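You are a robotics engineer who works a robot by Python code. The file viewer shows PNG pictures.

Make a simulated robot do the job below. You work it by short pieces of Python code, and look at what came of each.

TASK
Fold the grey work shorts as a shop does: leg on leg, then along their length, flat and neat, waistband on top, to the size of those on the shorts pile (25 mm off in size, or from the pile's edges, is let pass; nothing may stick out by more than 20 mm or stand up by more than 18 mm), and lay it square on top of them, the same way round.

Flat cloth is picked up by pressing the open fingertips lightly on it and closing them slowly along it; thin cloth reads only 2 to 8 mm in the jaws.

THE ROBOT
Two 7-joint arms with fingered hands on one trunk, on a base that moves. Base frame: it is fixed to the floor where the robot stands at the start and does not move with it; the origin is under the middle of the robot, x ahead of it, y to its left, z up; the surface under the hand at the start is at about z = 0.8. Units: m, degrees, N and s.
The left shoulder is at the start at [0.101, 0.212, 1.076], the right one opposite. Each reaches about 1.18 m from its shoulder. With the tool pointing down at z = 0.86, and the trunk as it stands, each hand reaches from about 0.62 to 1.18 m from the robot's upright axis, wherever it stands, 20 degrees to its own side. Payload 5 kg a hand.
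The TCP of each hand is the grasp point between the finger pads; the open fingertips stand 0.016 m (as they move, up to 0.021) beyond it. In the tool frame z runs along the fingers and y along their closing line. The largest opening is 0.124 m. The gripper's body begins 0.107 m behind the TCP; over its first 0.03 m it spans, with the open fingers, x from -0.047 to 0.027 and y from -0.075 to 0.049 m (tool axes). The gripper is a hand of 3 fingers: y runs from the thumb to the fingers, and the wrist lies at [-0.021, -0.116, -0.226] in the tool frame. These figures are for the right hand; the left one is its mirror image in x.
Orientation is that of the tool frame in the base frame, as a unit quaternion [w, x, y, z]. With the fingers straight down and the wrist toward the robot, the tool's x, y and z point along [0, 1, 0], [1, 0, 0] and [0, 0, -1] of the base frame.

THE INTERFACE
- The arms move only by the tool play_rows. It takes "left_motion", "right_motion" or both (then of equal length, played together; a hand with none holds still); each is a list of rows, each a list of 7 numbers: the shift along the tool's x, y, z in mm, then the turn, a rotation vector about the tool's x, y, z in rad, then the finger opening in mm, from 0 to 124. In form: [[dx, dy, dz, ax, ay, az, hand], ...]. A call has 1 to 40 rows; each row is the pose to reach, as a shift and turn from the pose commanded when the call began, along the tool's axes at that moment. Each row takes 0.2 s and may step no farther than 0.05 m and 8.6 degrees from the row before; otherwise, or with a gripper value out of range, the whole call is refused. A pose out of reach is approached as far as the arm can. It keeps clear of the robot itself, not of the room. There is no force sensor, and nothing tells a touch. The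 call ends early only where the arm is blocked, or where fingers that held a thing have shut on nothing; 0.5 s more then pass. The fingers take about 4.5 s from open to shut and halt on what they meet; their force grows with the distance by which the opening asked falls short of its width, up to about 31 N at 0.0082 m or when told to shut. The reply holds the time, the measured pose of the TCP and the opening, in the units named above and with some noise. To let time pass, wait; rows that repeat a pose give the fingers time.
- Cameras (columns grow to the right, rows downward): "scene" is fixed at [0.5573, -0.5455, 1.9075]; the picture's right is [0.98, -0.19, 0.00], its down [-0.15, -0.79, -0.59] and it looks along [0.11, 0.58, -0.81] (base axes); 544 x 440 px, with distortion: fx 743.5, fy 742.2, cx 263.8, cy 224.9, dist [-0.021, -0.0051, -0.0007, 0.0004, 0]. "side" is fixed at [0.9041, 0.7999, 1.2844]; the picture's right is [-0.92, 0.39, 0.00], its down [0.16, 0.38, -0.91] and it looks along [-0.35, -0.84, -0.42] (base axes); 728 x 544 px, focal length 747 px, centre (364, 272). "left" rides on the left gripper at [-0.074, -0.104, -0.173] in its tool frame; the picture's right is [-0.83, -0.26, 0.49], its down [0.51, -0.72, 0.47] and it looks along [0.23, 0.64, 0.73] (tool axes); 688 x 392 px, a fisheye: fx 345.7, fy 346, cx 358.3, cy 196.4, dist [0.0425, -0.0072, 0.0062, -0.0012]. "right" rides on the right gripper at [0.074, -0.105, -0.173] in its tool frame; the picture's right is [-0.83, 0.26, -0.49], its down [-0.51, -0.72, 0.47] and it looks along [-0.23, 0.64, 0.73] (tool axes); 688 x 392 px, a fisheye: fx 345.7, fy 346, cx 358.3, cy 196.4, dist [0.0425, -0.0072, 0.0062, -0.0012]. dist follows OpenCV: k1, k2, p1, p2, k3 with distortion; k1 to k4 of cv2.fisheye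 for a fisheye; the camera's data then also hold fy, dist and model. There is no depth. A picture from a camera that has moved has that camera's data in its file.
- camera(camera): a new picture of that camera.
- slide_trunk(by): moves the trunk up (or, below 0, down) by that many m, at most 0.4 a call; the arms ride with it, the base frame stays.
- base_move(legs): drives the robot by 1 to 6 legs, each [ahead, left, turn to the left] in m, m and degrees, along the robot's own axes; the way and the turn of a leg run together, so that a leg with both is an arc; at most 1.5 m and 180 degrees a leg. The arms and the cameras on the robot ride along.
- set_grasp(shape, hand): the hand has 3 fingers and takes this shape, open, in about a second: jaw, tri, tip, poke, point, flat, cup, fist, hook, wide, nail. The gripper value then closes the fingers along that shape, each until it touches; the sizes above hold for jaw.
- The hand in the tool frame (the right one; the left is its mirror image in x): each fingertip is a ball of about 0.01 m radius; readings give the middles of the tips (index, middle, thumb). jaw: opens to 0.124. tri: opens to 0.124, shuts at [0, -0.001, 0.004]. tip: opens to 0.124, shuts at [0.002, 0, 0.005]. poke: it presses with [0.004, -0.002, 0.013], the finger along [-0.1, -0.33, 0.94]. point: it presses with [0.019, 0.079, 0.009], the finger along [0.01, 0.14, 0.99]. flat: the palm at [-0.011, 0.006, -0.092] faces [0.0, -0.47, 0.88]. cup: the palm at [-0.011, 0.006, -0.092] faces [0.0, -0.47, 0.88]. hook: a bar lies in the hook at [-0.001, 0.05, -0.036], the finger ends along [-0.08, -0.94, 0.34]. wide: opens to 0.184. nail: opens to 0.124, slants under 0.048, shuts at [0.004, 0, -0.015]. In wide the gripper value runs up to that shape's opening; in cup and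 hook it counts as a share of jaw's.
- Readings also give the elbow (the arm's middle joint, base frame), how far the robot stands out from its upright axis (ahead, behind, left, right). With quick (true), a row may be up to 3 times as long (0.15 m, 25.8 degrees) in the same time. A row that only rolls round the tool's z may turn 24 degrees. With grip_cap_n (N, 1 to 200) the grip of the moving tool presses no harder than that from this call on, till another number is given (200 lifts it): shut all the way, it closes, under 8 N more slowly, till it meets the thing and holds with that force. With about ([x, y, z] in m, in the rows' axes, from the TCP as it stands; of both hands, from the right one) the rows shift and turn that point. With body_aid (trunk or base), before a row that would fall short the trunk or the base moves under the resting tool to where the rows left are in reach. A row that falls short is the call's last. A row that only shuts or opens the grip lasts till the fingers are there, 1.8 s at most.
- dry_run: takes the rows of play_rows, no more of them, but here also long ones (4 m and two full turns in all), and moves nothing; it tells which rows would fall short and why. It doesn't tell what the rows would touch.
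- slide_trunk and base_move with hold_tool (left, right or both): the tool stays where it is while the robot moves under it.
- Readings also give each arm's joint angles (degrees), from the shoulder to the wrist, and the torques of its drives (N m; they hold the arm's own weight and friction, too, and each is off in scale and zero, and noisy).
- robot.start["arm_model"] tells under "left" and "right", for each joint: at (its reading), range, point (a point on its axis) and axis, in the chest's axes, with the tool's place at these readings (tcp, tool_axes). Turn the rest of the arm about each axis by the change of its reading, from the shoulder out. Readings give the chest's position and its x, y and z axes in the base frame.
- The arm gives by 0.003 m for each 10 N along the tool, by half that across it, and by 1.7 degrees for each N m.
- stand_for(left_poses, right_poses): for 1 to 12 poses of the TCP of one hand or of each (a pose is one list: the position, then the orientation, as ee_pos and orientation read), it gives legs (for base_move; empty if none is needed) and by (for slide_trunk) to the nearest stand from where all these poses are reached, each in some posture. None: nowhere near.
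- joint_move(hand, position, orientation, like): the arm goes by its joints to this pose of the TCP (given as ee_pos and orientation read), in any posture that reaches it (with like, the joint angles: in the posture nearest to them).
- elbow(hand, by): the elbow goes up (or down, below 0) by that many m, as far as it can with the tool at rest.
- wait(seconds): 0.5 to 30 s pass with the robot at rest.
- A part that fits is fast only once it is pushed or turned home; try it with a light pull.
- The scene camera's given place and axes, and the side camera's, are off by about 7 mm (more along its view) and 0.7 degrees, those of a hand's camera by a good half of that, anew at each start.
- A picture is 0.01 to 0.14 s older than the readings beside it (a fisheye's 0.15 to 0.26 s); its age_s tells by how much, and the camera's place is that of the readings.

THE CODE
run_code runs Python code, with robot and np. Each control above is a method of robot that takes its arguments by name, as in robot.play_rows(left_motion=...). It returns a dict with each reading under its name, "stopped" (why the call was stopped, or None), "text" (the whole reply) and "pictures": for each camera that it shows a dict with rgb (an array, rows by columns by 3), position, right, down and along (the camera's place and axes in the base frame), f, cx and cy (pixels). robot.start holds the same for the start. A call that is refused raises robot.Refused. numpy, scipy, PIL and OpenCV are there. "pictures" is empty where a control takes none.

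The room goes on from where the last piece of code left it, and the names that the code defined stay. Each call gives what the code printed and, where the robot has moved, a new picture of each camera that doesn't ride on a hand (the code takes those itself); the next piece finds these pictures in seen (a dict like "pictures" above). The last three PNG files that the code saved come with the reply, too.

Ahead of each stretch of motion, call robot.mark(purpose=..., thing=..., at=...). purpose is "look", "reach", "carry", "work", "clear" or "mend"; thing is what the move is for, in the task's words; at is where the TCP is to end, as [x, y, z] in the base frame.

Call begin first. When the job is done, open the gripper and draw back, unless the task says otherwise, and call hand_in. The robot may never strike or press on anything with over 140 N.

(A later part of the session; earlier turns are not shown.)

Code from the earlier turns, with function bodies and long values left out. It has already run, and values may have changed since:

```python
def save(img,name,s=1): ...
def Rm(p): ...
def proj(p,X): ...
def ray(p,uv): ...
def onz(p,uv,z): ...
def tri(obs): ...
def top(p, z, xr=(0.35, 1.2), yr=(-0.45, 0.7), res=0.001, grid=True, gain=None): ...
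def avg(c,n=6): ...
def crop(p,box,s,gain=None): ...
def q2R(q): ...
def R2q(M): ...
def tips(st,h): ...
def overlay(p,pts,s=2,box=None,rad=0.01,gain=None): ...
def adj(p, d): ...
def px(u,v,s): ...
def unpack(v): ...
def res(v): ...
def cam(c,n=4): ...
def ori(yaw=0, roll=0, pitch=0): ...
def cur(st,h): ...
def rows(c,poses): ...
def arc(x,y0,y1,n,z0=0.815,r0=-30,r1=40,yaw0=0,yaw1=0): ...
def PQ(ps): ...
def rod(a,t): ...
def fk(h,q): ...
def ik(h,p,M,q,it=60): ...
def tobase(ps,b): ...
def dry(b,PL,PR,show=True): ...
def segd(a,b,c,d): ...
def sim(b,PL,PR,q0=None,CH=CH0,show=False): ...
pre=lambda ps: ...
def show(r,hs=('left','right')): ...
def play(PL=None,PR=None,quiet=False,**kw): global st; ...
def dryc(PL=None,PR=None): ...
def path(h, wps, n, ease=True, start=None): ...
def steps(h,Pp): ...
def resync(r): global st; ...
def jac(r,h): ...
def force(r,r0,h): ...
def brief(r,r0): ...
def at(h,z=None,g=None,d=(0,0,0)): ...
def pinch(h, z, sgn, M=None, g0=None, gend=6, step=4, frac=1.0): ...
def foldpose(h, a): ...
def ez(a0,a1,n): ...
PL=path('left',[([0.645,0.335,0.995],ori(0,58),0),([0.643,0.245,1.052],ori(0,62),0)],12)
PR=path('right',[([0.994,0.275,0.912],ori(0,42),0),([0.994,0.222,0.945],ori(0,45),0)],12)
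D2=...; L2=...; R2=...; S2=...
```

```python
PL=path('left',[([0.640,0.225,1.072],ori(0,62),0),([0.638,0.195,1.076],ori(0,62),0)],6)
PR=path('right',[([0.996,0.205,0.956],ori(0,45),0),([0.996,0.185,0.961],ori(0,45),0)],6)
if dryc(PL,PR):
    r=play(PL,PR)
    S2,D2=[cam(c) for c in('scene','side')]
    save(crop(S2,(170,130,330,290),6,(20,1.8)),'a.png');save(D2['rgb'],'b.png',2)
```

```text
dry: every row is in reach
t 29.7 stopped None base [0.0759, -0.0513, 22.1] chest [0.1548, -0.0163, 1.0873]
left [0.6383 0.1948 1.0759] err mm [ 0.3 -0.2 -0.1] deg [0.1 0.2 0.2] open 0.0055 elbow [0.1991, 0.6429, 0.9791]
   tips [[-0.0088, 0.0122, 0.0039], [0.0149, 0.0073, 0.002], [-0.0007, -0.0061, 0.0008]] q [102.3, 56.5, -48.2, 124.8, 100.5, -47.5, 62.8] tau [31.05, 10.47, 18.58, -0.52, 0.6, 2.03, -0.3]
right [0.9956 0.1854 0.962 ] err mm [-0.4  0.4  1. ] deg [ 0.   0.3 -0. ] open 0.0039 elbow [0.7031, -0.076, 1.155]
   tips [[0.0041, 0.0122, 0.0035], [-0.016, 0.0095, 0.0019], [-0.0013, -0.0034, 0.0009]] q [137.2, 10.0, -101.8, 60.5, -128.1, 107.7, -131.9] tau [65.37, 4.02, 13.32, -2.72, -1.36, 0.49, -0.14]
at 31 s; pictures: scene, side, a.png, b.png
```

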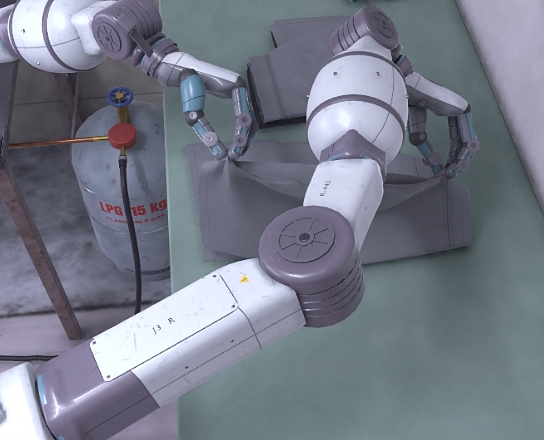

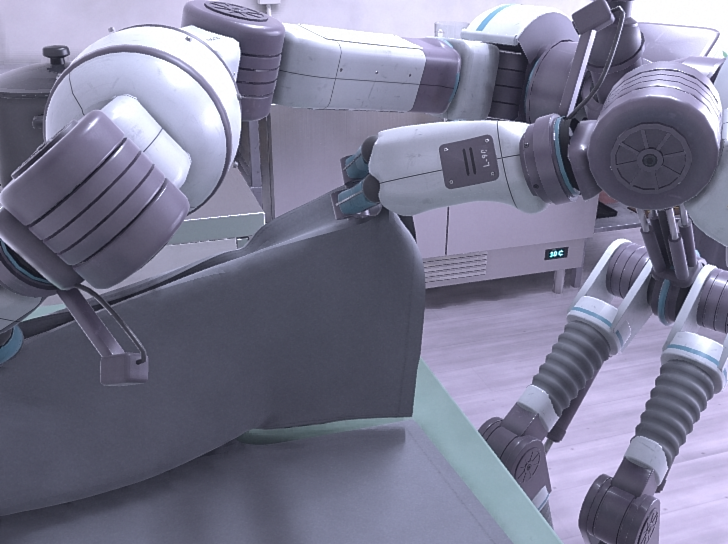

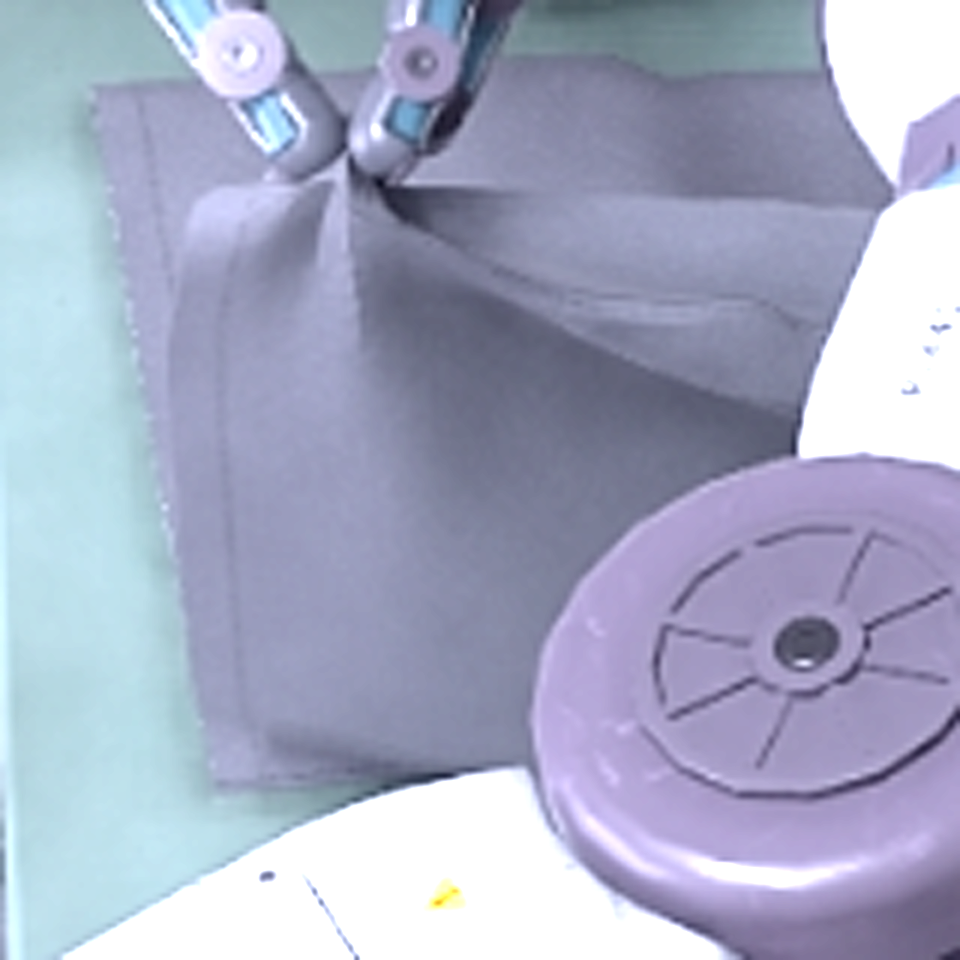

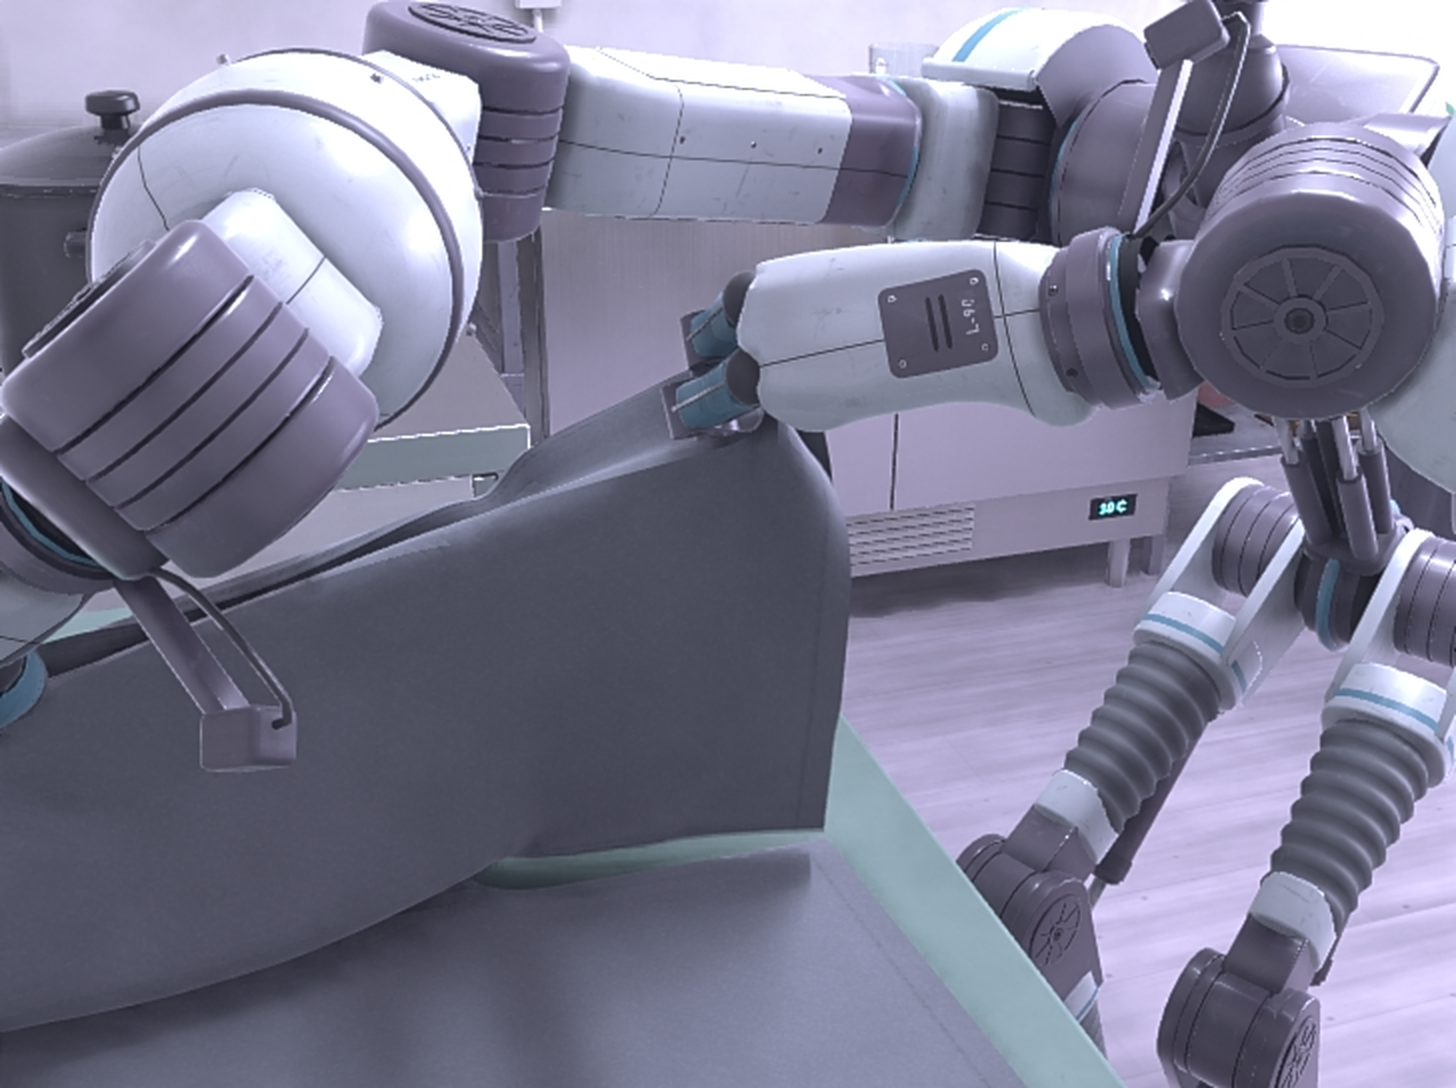

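```python
print('top inner corner',tri([(S2,(204.2,248.7)),(D2,px(824,828,2))]),'base inner',onz(S2,(205.5,260.5),0.803))
PL=path('left',[([0.637,0.197,1.054],ori(0,62),0),([0.637,0.262,1.0],ori(0,64),0),([0.638,0.345,0.92],ori(0,68),0),([0.638,0.405,0.862],ori(0,70),0)],20)
PR=path('right',[([0.996,0.197,0.953],ori(0,45),0),([0.996,0.24,0.925],ori(0,46),0),([0.996,0.287,0.88],ori(0,48),0),([0.996,0.312,0.85],ori(0,48),0)],20)
print(steps('left',PL),steps('right',PR))
if dryc(PL,PR):
    robot.mark(purpose='work',thing="grey work shorts: lay the right leg on the left leg",at=[0.638,0.405,0.862])
    r=robot.elbow(hand='left',by=0.1);st=r;show(r,['left'])
    if dryc(PL,PR):
        r=play(PL,PR)
        S2,D2,L2,R2=[cam(c) for c in('scene','side','left','right')]
        save(np.hstack([top(p,0.806,xr=(0.5,1.15),yr=(0.1,0.55),res=0.0007,gain=(20,1.7)) for p in(L2,S2)]),'a.png')
        save(np.vstack([L2['rgb'],R2['rgb']]),'b.png',1.7);save(S2['rgb'],'c.png',2.5)
```

```text
top inner corner (array([0.59327653, 0.202702  , 0.82046281]), [array([1.9, 0.5]), array([ 3.2, -0.6])]) base inner [[0.58923614 0.19065092 0.803     ]]
(np.float64(0.021), np.float64(0.7)) (np.float64(0.011), np.float64(0.3))
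dry: every row is in reach
t 33.7 stopped None base [0.0759, -0.0513, 22.1] chest [0.1546, -0.0164, 1.0876]
left [0.638  0.1945 1.0763] err mm [ 0.  -0.5  0.3] deg [0.  0.1 0.1] open 0.0055 elbow [0.1699, 0.6589, 1.0779]
   tips [[-0.0086, 0.0126, 0.0037], [0.0149, 0.0073, 0.002], [0.0006, -0.0064, 0.0008]] q [125.1, 62.7, -76.1, 124.8, 111.2, -33.9, 56.9] tau [30.09, 2.79, 19.76, -1.79, 0.42, 1.73, -0.24]
dry: every row is in reach
t 38.3 stopped None base [0.0759, -0.0513, 22.1] chest [0.155, -0.0166, 1.0872]
left [0.6388 0.4037 0.8628] err mm [ 0.8 -1.3  0.8] deg [-0.1  0.2  0. ] open 0.0055 elbow [0.084, 0.6551, 0.9741]
   tips [[-0.0086, 0.0126, 0.0037], [0.0149, 0.0073, 0.002], [0.0006, -0.0064, 0.0008]] q [91.3, 69.7, -65.1, 102.2, 149.6, -43.0, -3.6] tau [27.78, 20.14, 19.98, 2.43, 1.15, -0.17, -0.31]
right [0.9949 0.3106 0.8501] err mm [-1.1 -1.4  0.1] deg [ 0.3  0.1 -0.1] open 0.0039 elbow [0.5752, 0.1429, 1.0452]
   tips [[0.0041, 0.0122, 0.0035], [-0.016, 0.0095, 0.0019], [-0.0013, -0.0034, 0.0009]] q [122.9, -20.8, -92.2, 8.3, -146.8, 92.9, -145.3] tau [65.86, 2.37, 3.02, 0.56, -1.4, 0.42, -0.09]
at 39 s; pictures: scene, side, a.png, b.png, c.png
```

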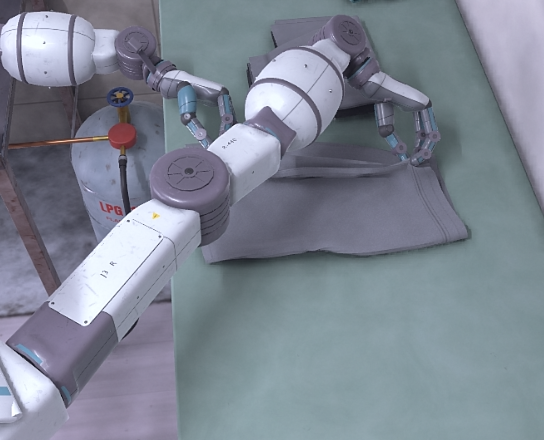

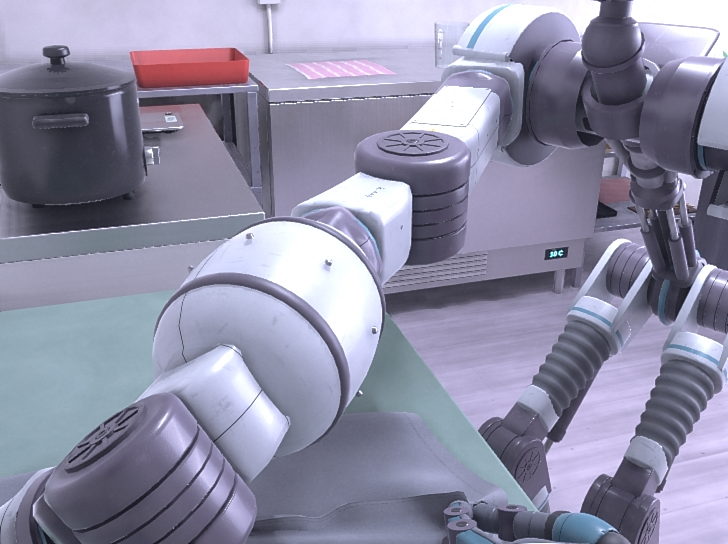

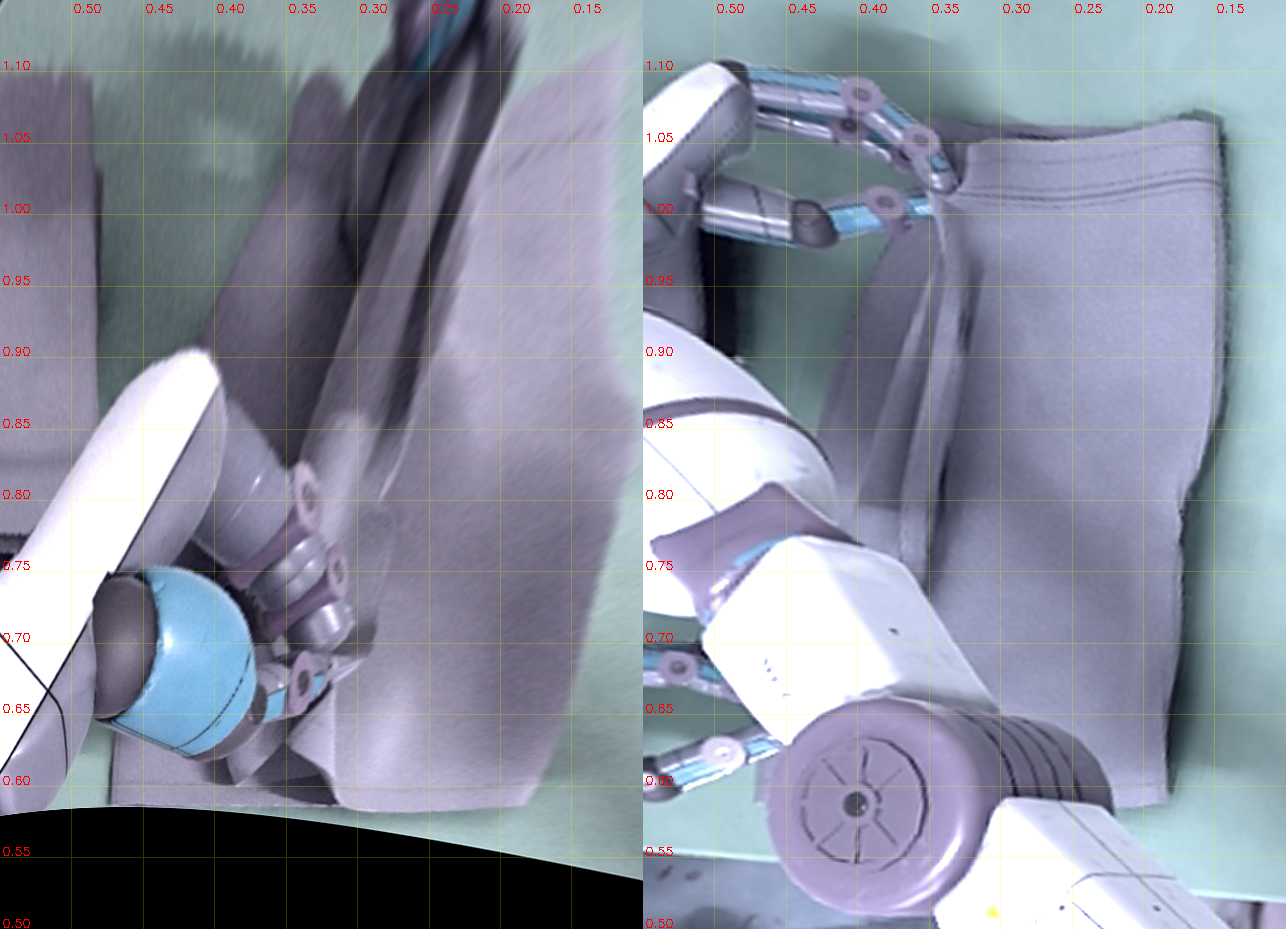

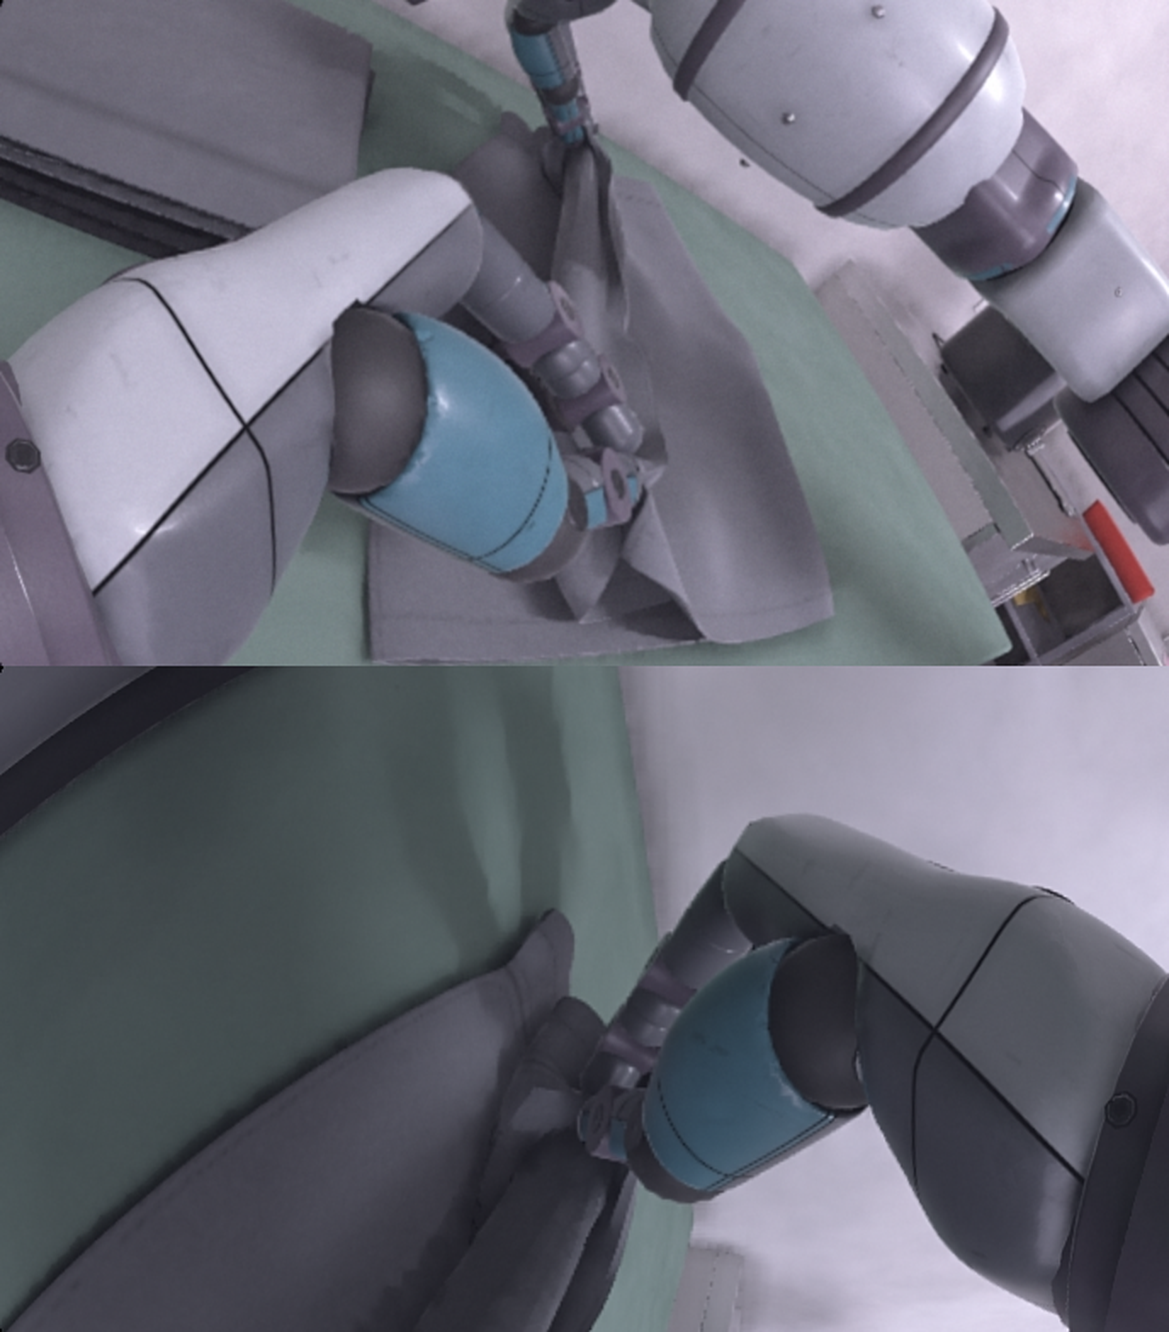

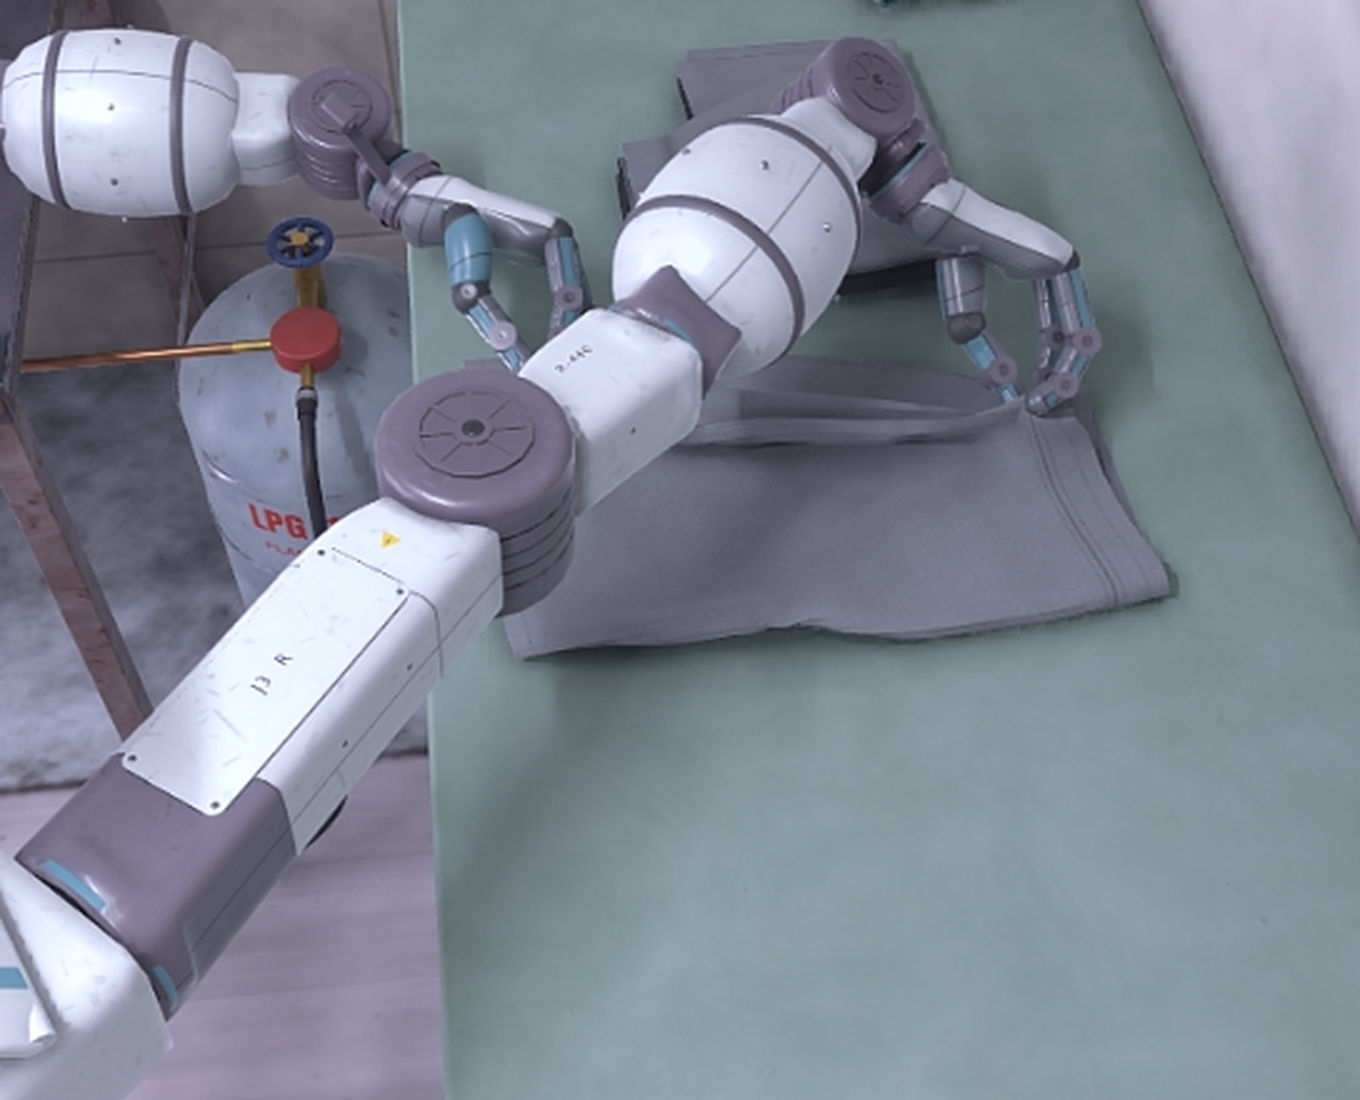

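```python
PL=path('left',[([0.637,0.432,0.848],ori(0,70),0)],4)
PR=path('right',[([0.996,0.324,0.842],ori(0,41),0)],4)
l,rr=PL[-1],PR[-1]
for g in (6,12,18,24,30,36):
    PL.append((l[0]+[0,g*0.0002,0],l[1],g));PR.append((rr[0]+[0,0,g*0.0001],rr[1],g))
PL+=path('left',[([0.635,0.47,0.875],ori(0,58),50),([0.64,0.49,0.97],ori(0,25),50)],11,start=PL[-1])
PR+=path('right',[([0.993,0.345,0.875],ori(0,27),50),([0.98,0.30,0.96],ori(0,5),50)],11,start=PR[-1])
print(steps('left',PL),steps('right',PR))
if dryc(PL,PR):
    r=play(PL[:4],PR[:4],quiet=True)
    robot.mark(purpose='clear',thing="grey work shorts: let go of the right leg",at=[0.64,0.49,0.97])
    r=play(PL[4:],PR[4:])
    S2,D2,L2,R2=[cam(c) for c in('scene','side','left','right')]
    save(np.hstack([top(p,0.806,xr=(0.5,1.15),yr=(0.1,0.55),res=0.0007,gain=(20,1.7)) for p in(L2,S2)]),'a.png')
    save(np.vstack([L2['rgb'],R2['rgb']]),'b.png',1.7);save(S2['rgb'],'c.png',2.5)
```

```text
(np.float64(0.016), np.float64(5.5)) (np.float64(0.018), np.float64(4.4))
dry: every row is in reach
t 43.9 stopped None base [0.0759, -0.0512, 22.1] chest [0.1545, -0.016, 1.0878]
left [0.64   0.4907 0.9706] err mm [0.  0.7 0.6] deg [-0.  0.  0.] open 0.0476 elbow [0.1009, 0.6651, 1.051]
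   tips [[-0.0094, 0.0352, 0.005], [0.0161, 0.035, 0.0056], [0.0004, -0.0358, 0.0035]] q [114.2, 70.6, -63.6, 106.3, 102.7, -63.3, 20.0] tau [29.31, 8.96, 20.56, -1.28, 0.53, 1.47, -0.28]
right [0.9799 0.2998 0.9611] err mm [-0.1 -0.2  1.1] deg [-0.3 -0.1 -0.2] open 0.0485 elbow [0.7181, -0.108, 1.0911]
   tips [[0.0077, 0.0351, 0.0045], [-0.0154, 0.0348, 0.0056], [-0.0008, -0.0354, 0.0041]] q [127.5, 14.2, -76.5, 67.7, -131.7, 95.5, -112.8] tau [64.39, 3.6, 14.64, 2.23, -0.87, 0.31, -0.09]
at 44 s; pictures: scene, side, a.png, b.png, c.png
```

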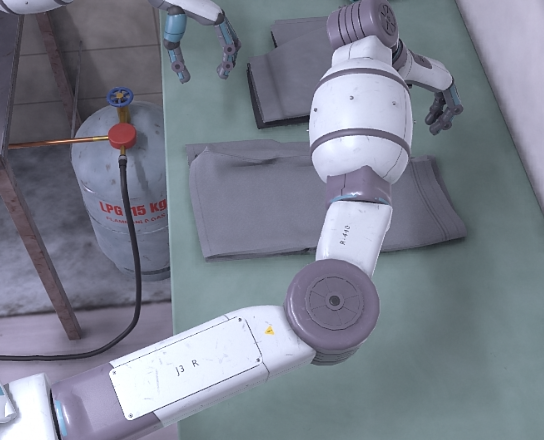

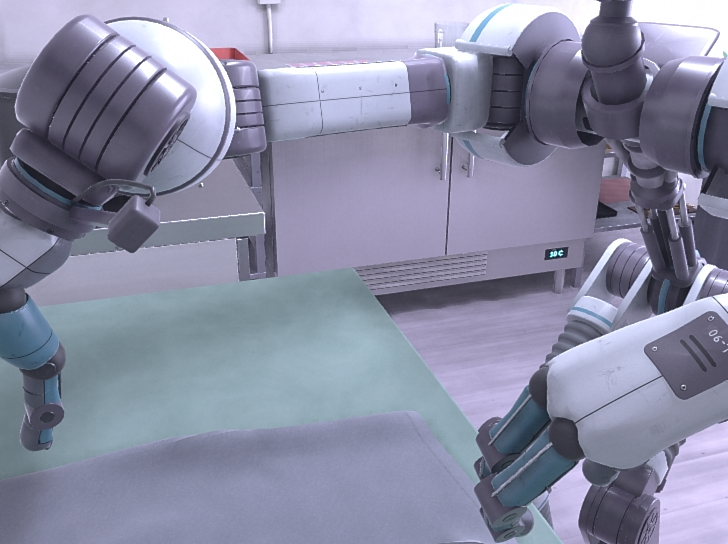

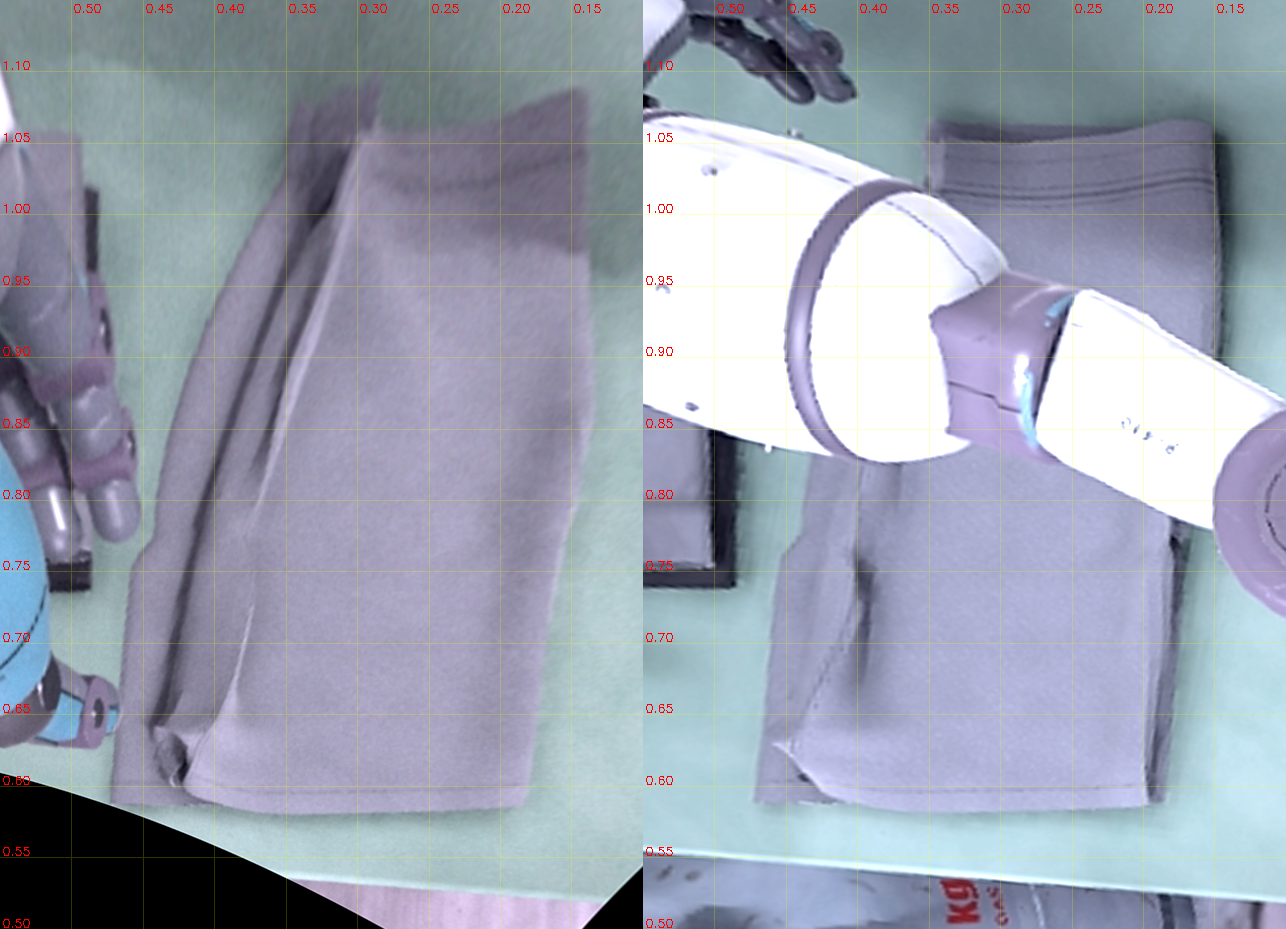

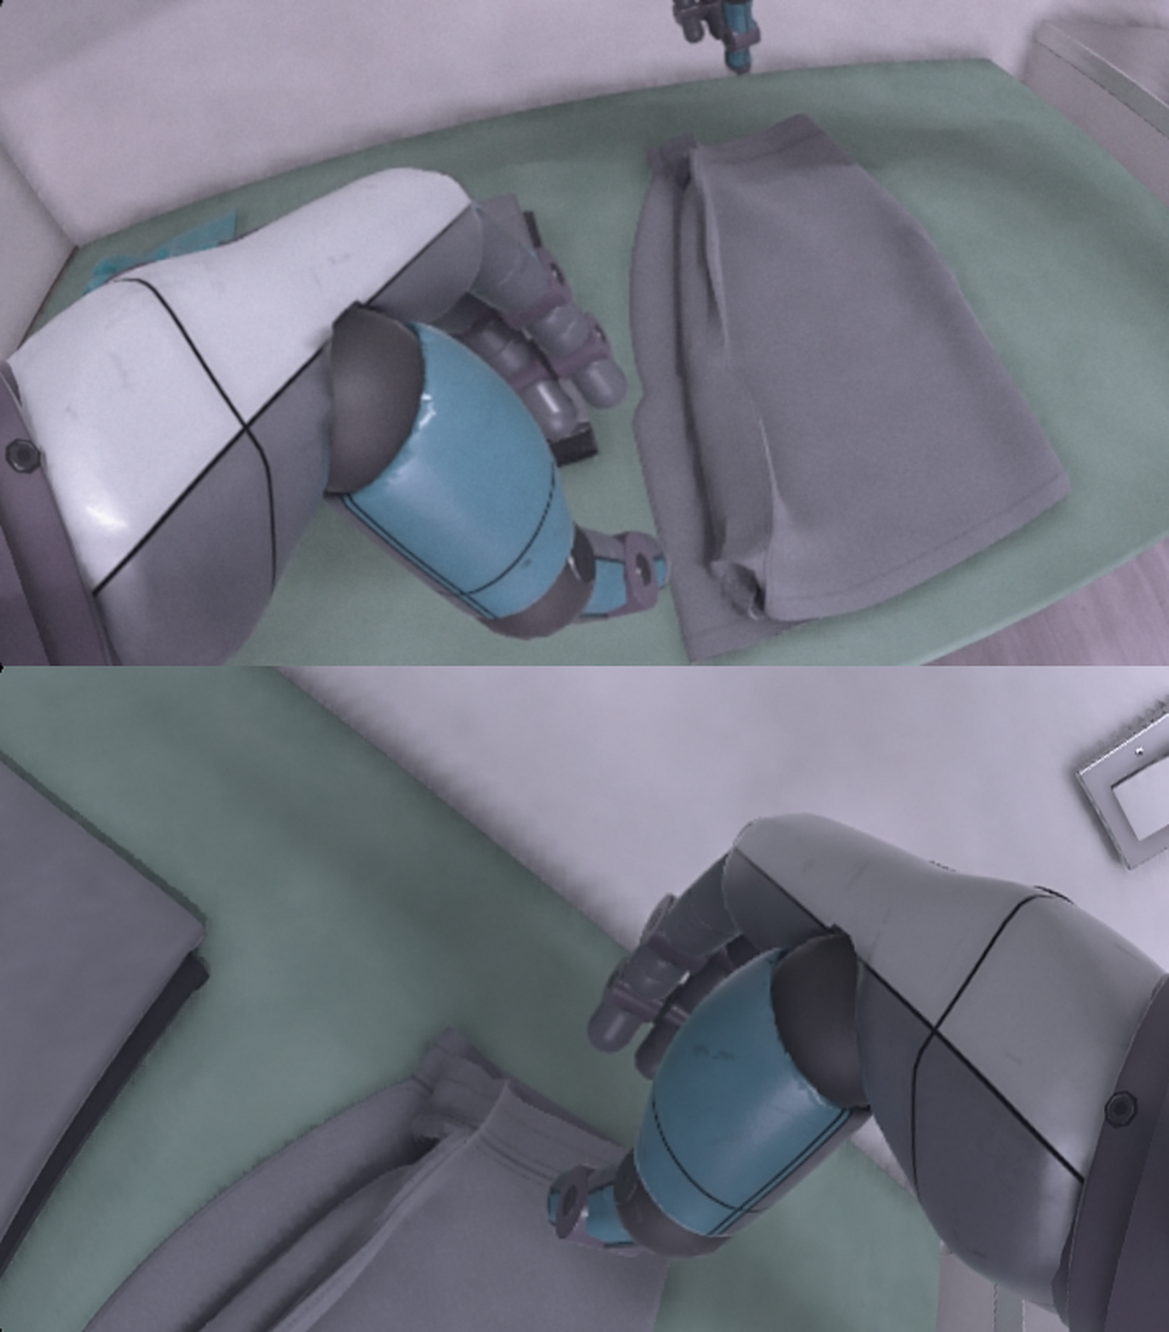

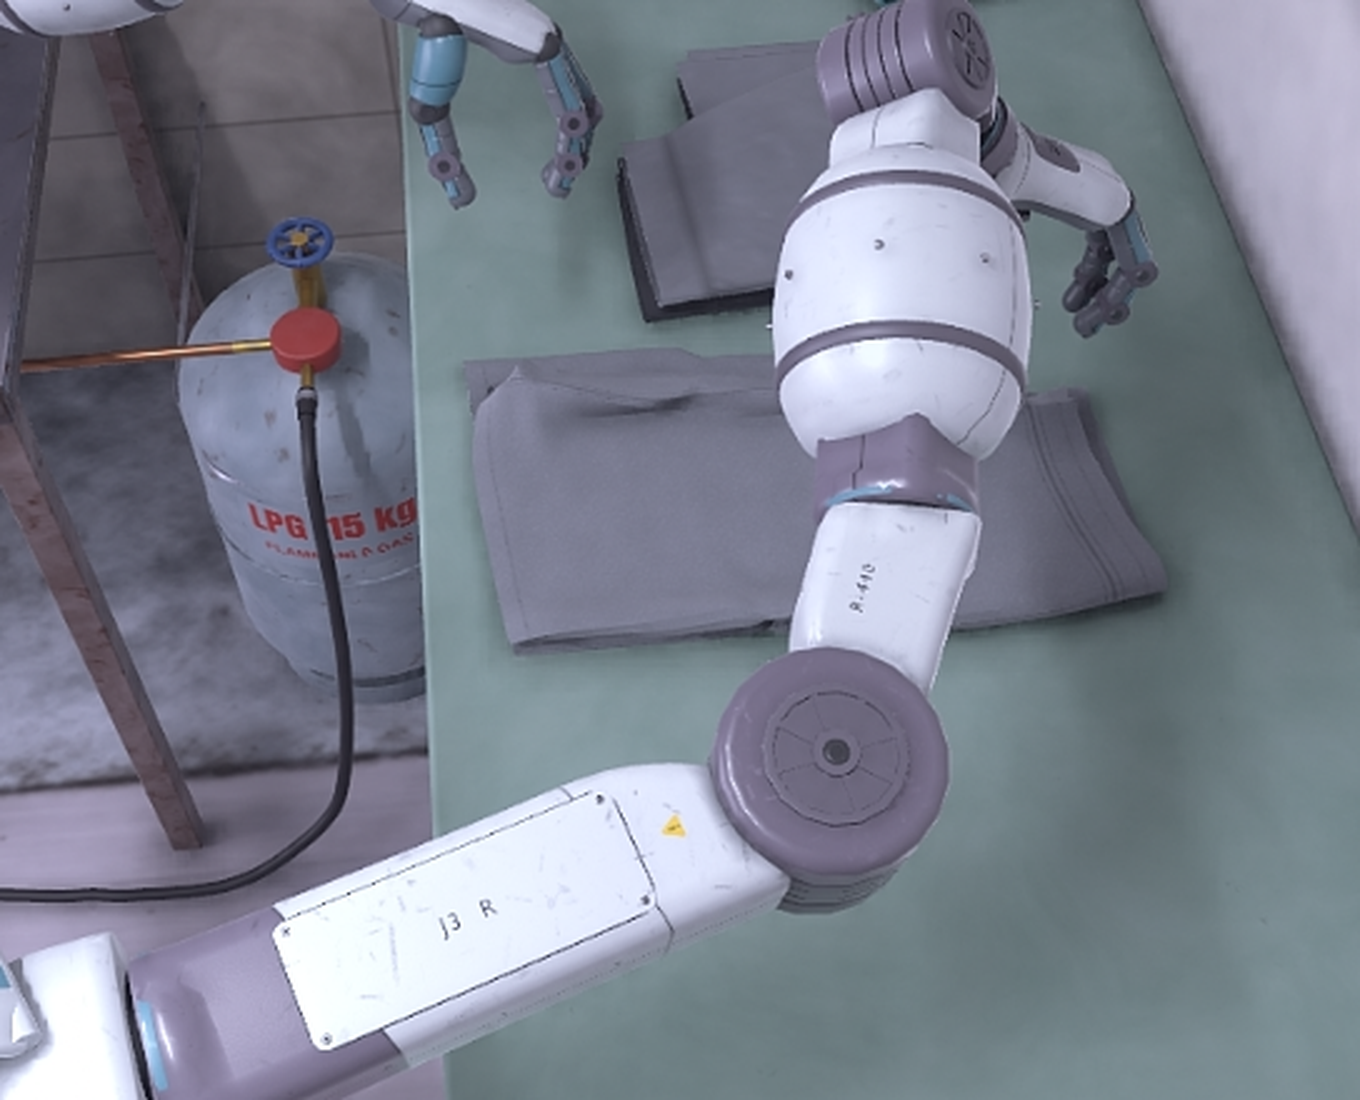

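```python
L2=cam('left',10);R2=cam('right',10);S2=cam('scene',8)
save(crop(L2,(350,60,520,392),4,(40,2.5)),'a.png');save(crop(R2,(30,190,380,392),4,(30,2.5)),'b.png');save(crop(S2,(175,125,325,200),9,(60,2.5)),'c.png')
```

```text
at 44 s; pictures: a.png, b.png, c.png
```

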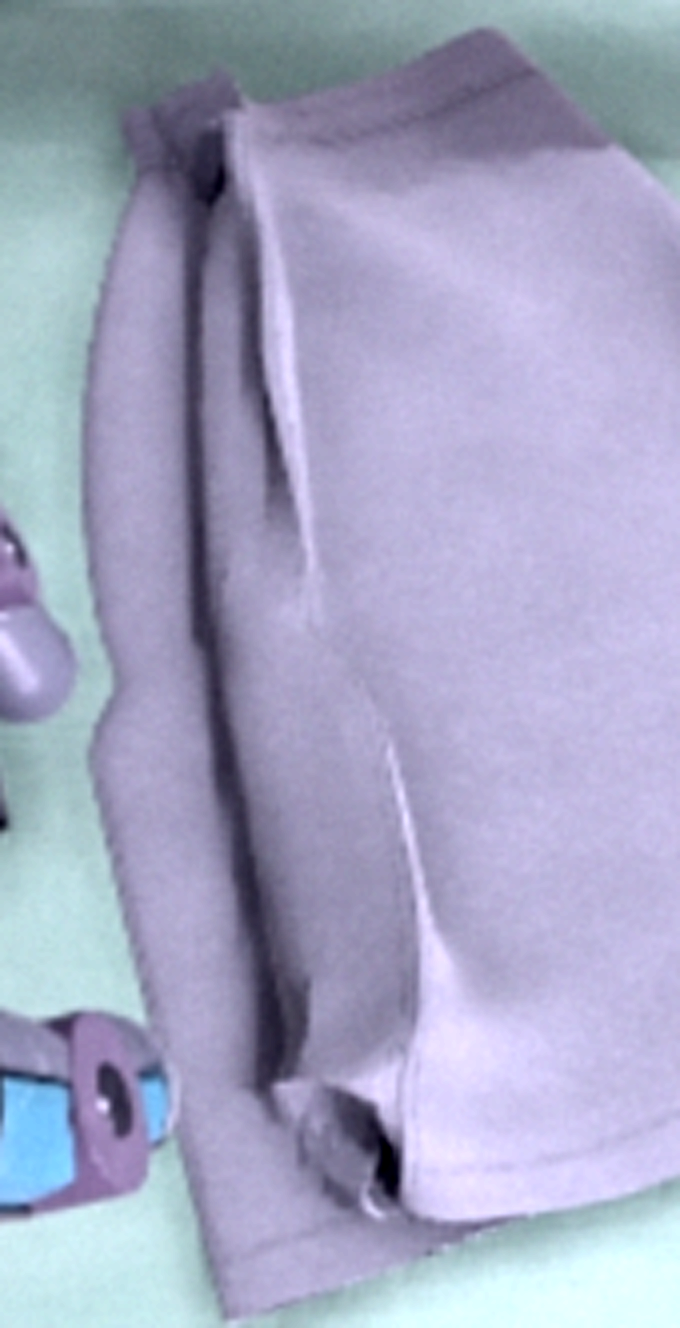

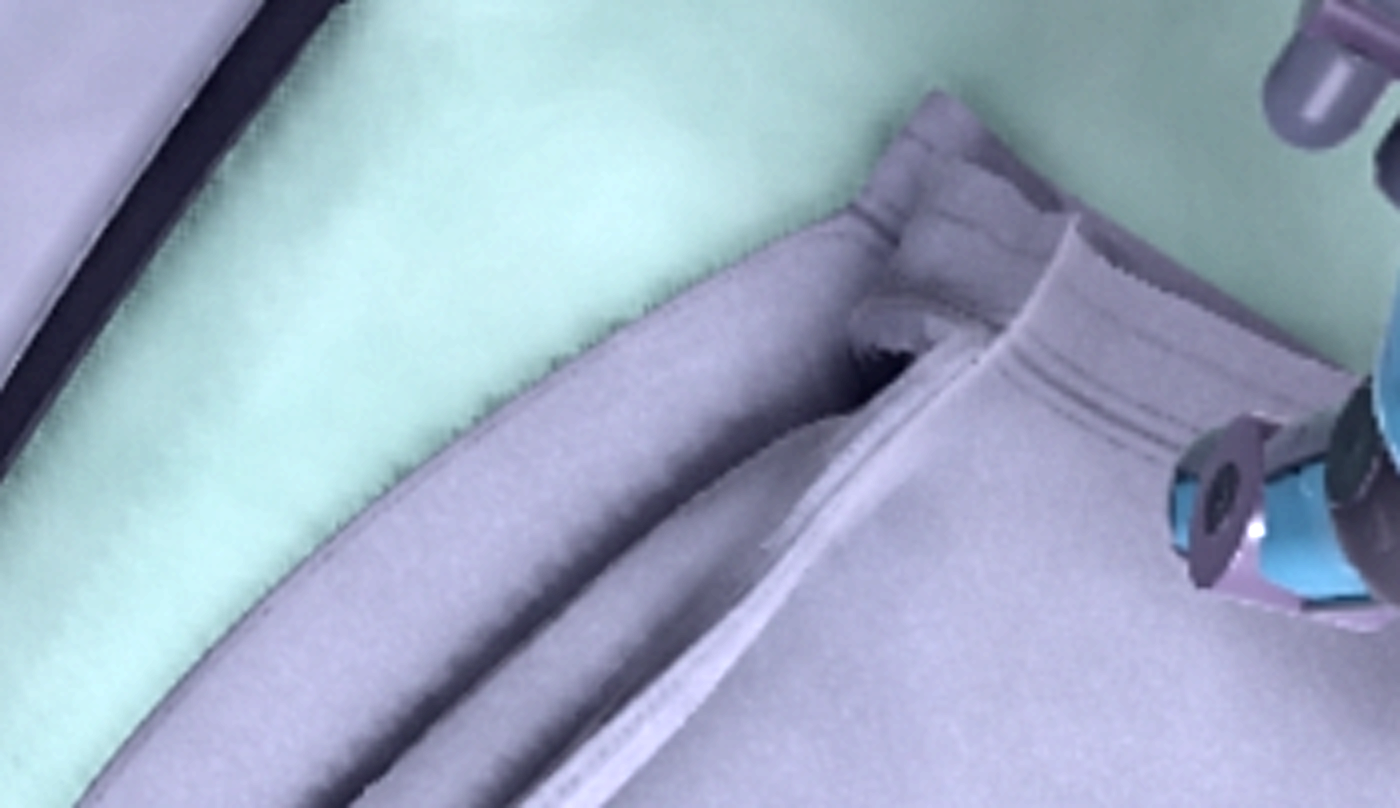

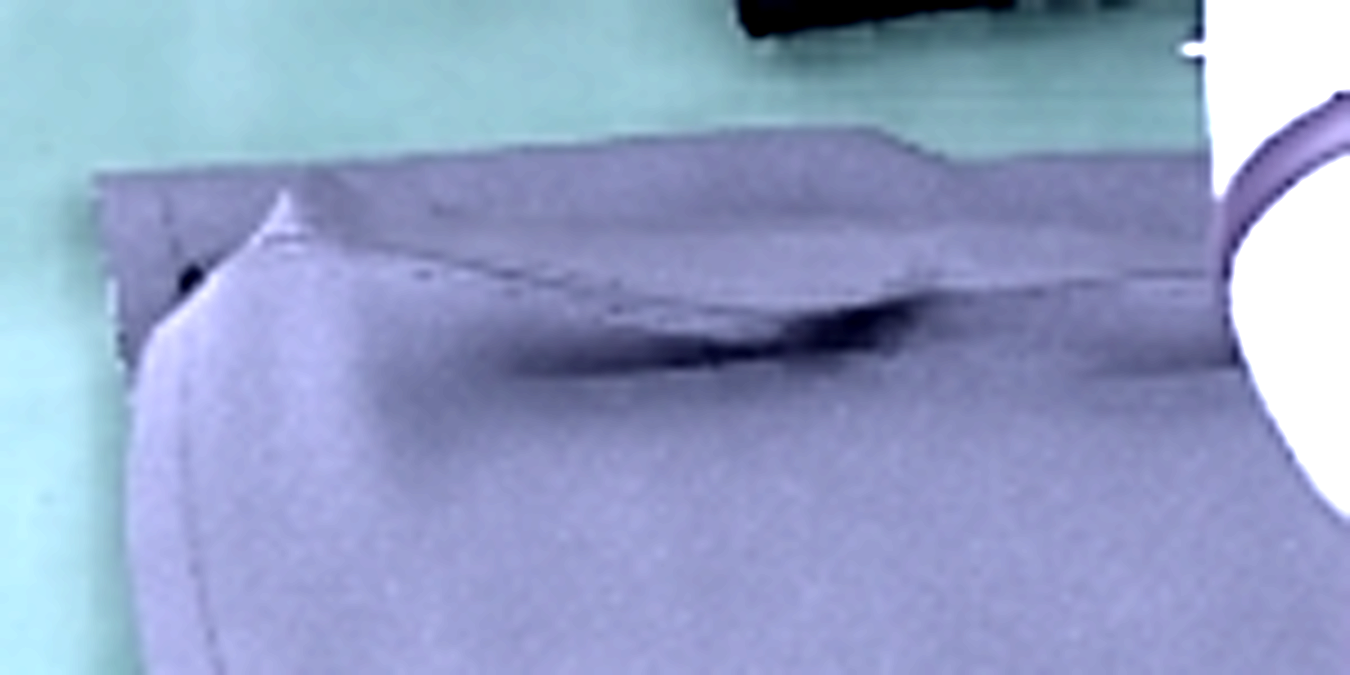

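```python
def cp(u,v,box,s): return px(u,v,s)+np.array(box[:2])
bL=(350,60);bR=(30,190);bS=(175,125)
print('waist seam top',tri([(L2,cp(228,70,bL,4)),(R2,cp(1075,215,bR,4))]))
print('waist seam low',tri([(L2,cp(240,105,bL,4)),(R2,cp(1005,335,bR,4))]))
print('hem peak',tri([(L2,cp(400,1060,bL,4)),(S2,cp(285,195,bS,9))]))
print('hem peak b',tri([(L2,cp(330,1080,bL,4)),(S2,cp(285,195,bS,9))]))
print('hem bend',tri([(L2,cp(408,1205,bL,4)),(S2,cp(150,335,bS,9))]))
# seam curves: match by epipolar closeness
def curve3(pA,uvA,pB,uvB):
    uvB=np.array(uvB);t=np.linspace(0,len(uvB)-1,300);B=np.c_[np.interp(t,range(len(uvB)),uvB[:,0]),np.interp(t,range(len(uvB)),uvB[:,1])]
    dB=ray(pB,B);bl=np.array(pB['position'])-pA['position'];out=[]
    for a in uvA:
        dA=ray(pA,a)[0];n=np.cross(dA,dB);e=np.abs(n@bl)/np.linalg.norm(n,axis=1);i=e.argmin()
        out.append(np.r_[tri([(pA,a),(pB,B[i])])[0],e[i]])
    return np.round(out,3)
seamL=[cp(u,v,bL,4) for u,v in[(403,1150),(410,1050),(415,950),(405,850),(385,750),(350,680),(312,600),(295,480),(270,360),(255,240),(238,130)]]
seamS=[cp(u,v,bS,9) for u,v in[(290,235),(430,260),(600,300),(750,325),(930,290),(1100,272),(1210,270)]]
print(curve3(S2,seamS,L2,seamL))
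seamR=[cp(u,v,bR,4) for u,v in[(1000,340),(900,410),(800,520),(700,650),(560,790)]]
print(curve3(R2,seamR,L2,seamL))
foldL=[cp(u,v,bL,4) for u,v in[(275,1080),(265,950),(240,780),(218,640),(205,450),(205,260)]]
print(onz(L2,foldL,0.811).round(3))
print('base edge',onz(L2,[cp(u,v,bL,4) for u,v in[(228,1318),(150,1010),(92,750),(85,450),(140,175)]],0.803).round(3))
print('waist front fold',onz(R2,[cp(930,160,bR,4),cp(850,330,bR,4),cp(940,90,bR,4),cp(855,205,bR,4)],0.812).round(3))
save(crop(S2,(190,215,330,280),9,(60,2.5)),'a.png');save(crop(S2,(370,140,480,260),8,(60,2.5)),'b.png')
D2=cam('side',8);save(crop(D2,(0,390,560,544),2.5,(90,3)),'c.png')
```

```text
waist seam top (array([1.03733634, 0.30517352, 0.84154319]), [array([-0.1, -0. ]), array([0.2, 0.2])])
waist seam low (array([0.99856417, 0.31274328, 0.84806472]), [array([ 1.2, -0.2]), array([-1.7, -1.6])])
hem peak (array([0.62605094, 0.41924852, 0.84840986]), [array([-0.5, -0.9]), array([-0.4,  0.2])])
hem peak b (array([0.62898481, 0.43292853, 0.83421895]), [array([0.6, 1. ]), array([ 0.5, -0.2])])
hem bend (array([0.59726645, 0.42140594, 0.80878851]), [array([1.1, 2.1]), array([ 1.2, -0.3])])
[[0.627 0.415 0.841 0.   ]
 [0.655 0.402 0.841 0.   ]
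 [0.689 0.39  0.834 0.   ]
 [0.72  0.383 0.827 0.   ]
 [0.76  0.383 0.83  0.   ]
 [0.795 0.375 0.836 0.   ]
 [0.818 0.37  0.839 0.   ]]
[[1.263 0.151 0.232 0.   ]
 [0.984 0.317 0.808 0.   ]
 [0.964 0.315 0.74  0.   ]
 [0.923 0.319 0.704 0.   ]
 [0.87  0.347 0.786 0.   ]]
[[0.641 0.442 0.811]
 [0.676 0.432 0.811]
 [0.728 0.42  0.811]
 [0.777 0.409 0.811]
 [0.854 0.385 0.811]
 [0.952 0.349 0.811]]
base edge [[0.589 0.472 0.803]
 [0.673 0.465 0.803]
 [0.757 0.456 0.803]
 [0.876 0.422 0.803]
 [1.029 0.35  0.803]]
waist front fold [[1.045 0.338 0.812]
 [0.994 0.337 0.812]
 [1.064 0.345 0.812]
 [1.023 0.35  0.812]]
at 44 s; pictures: a.png, b.png, c.png
```

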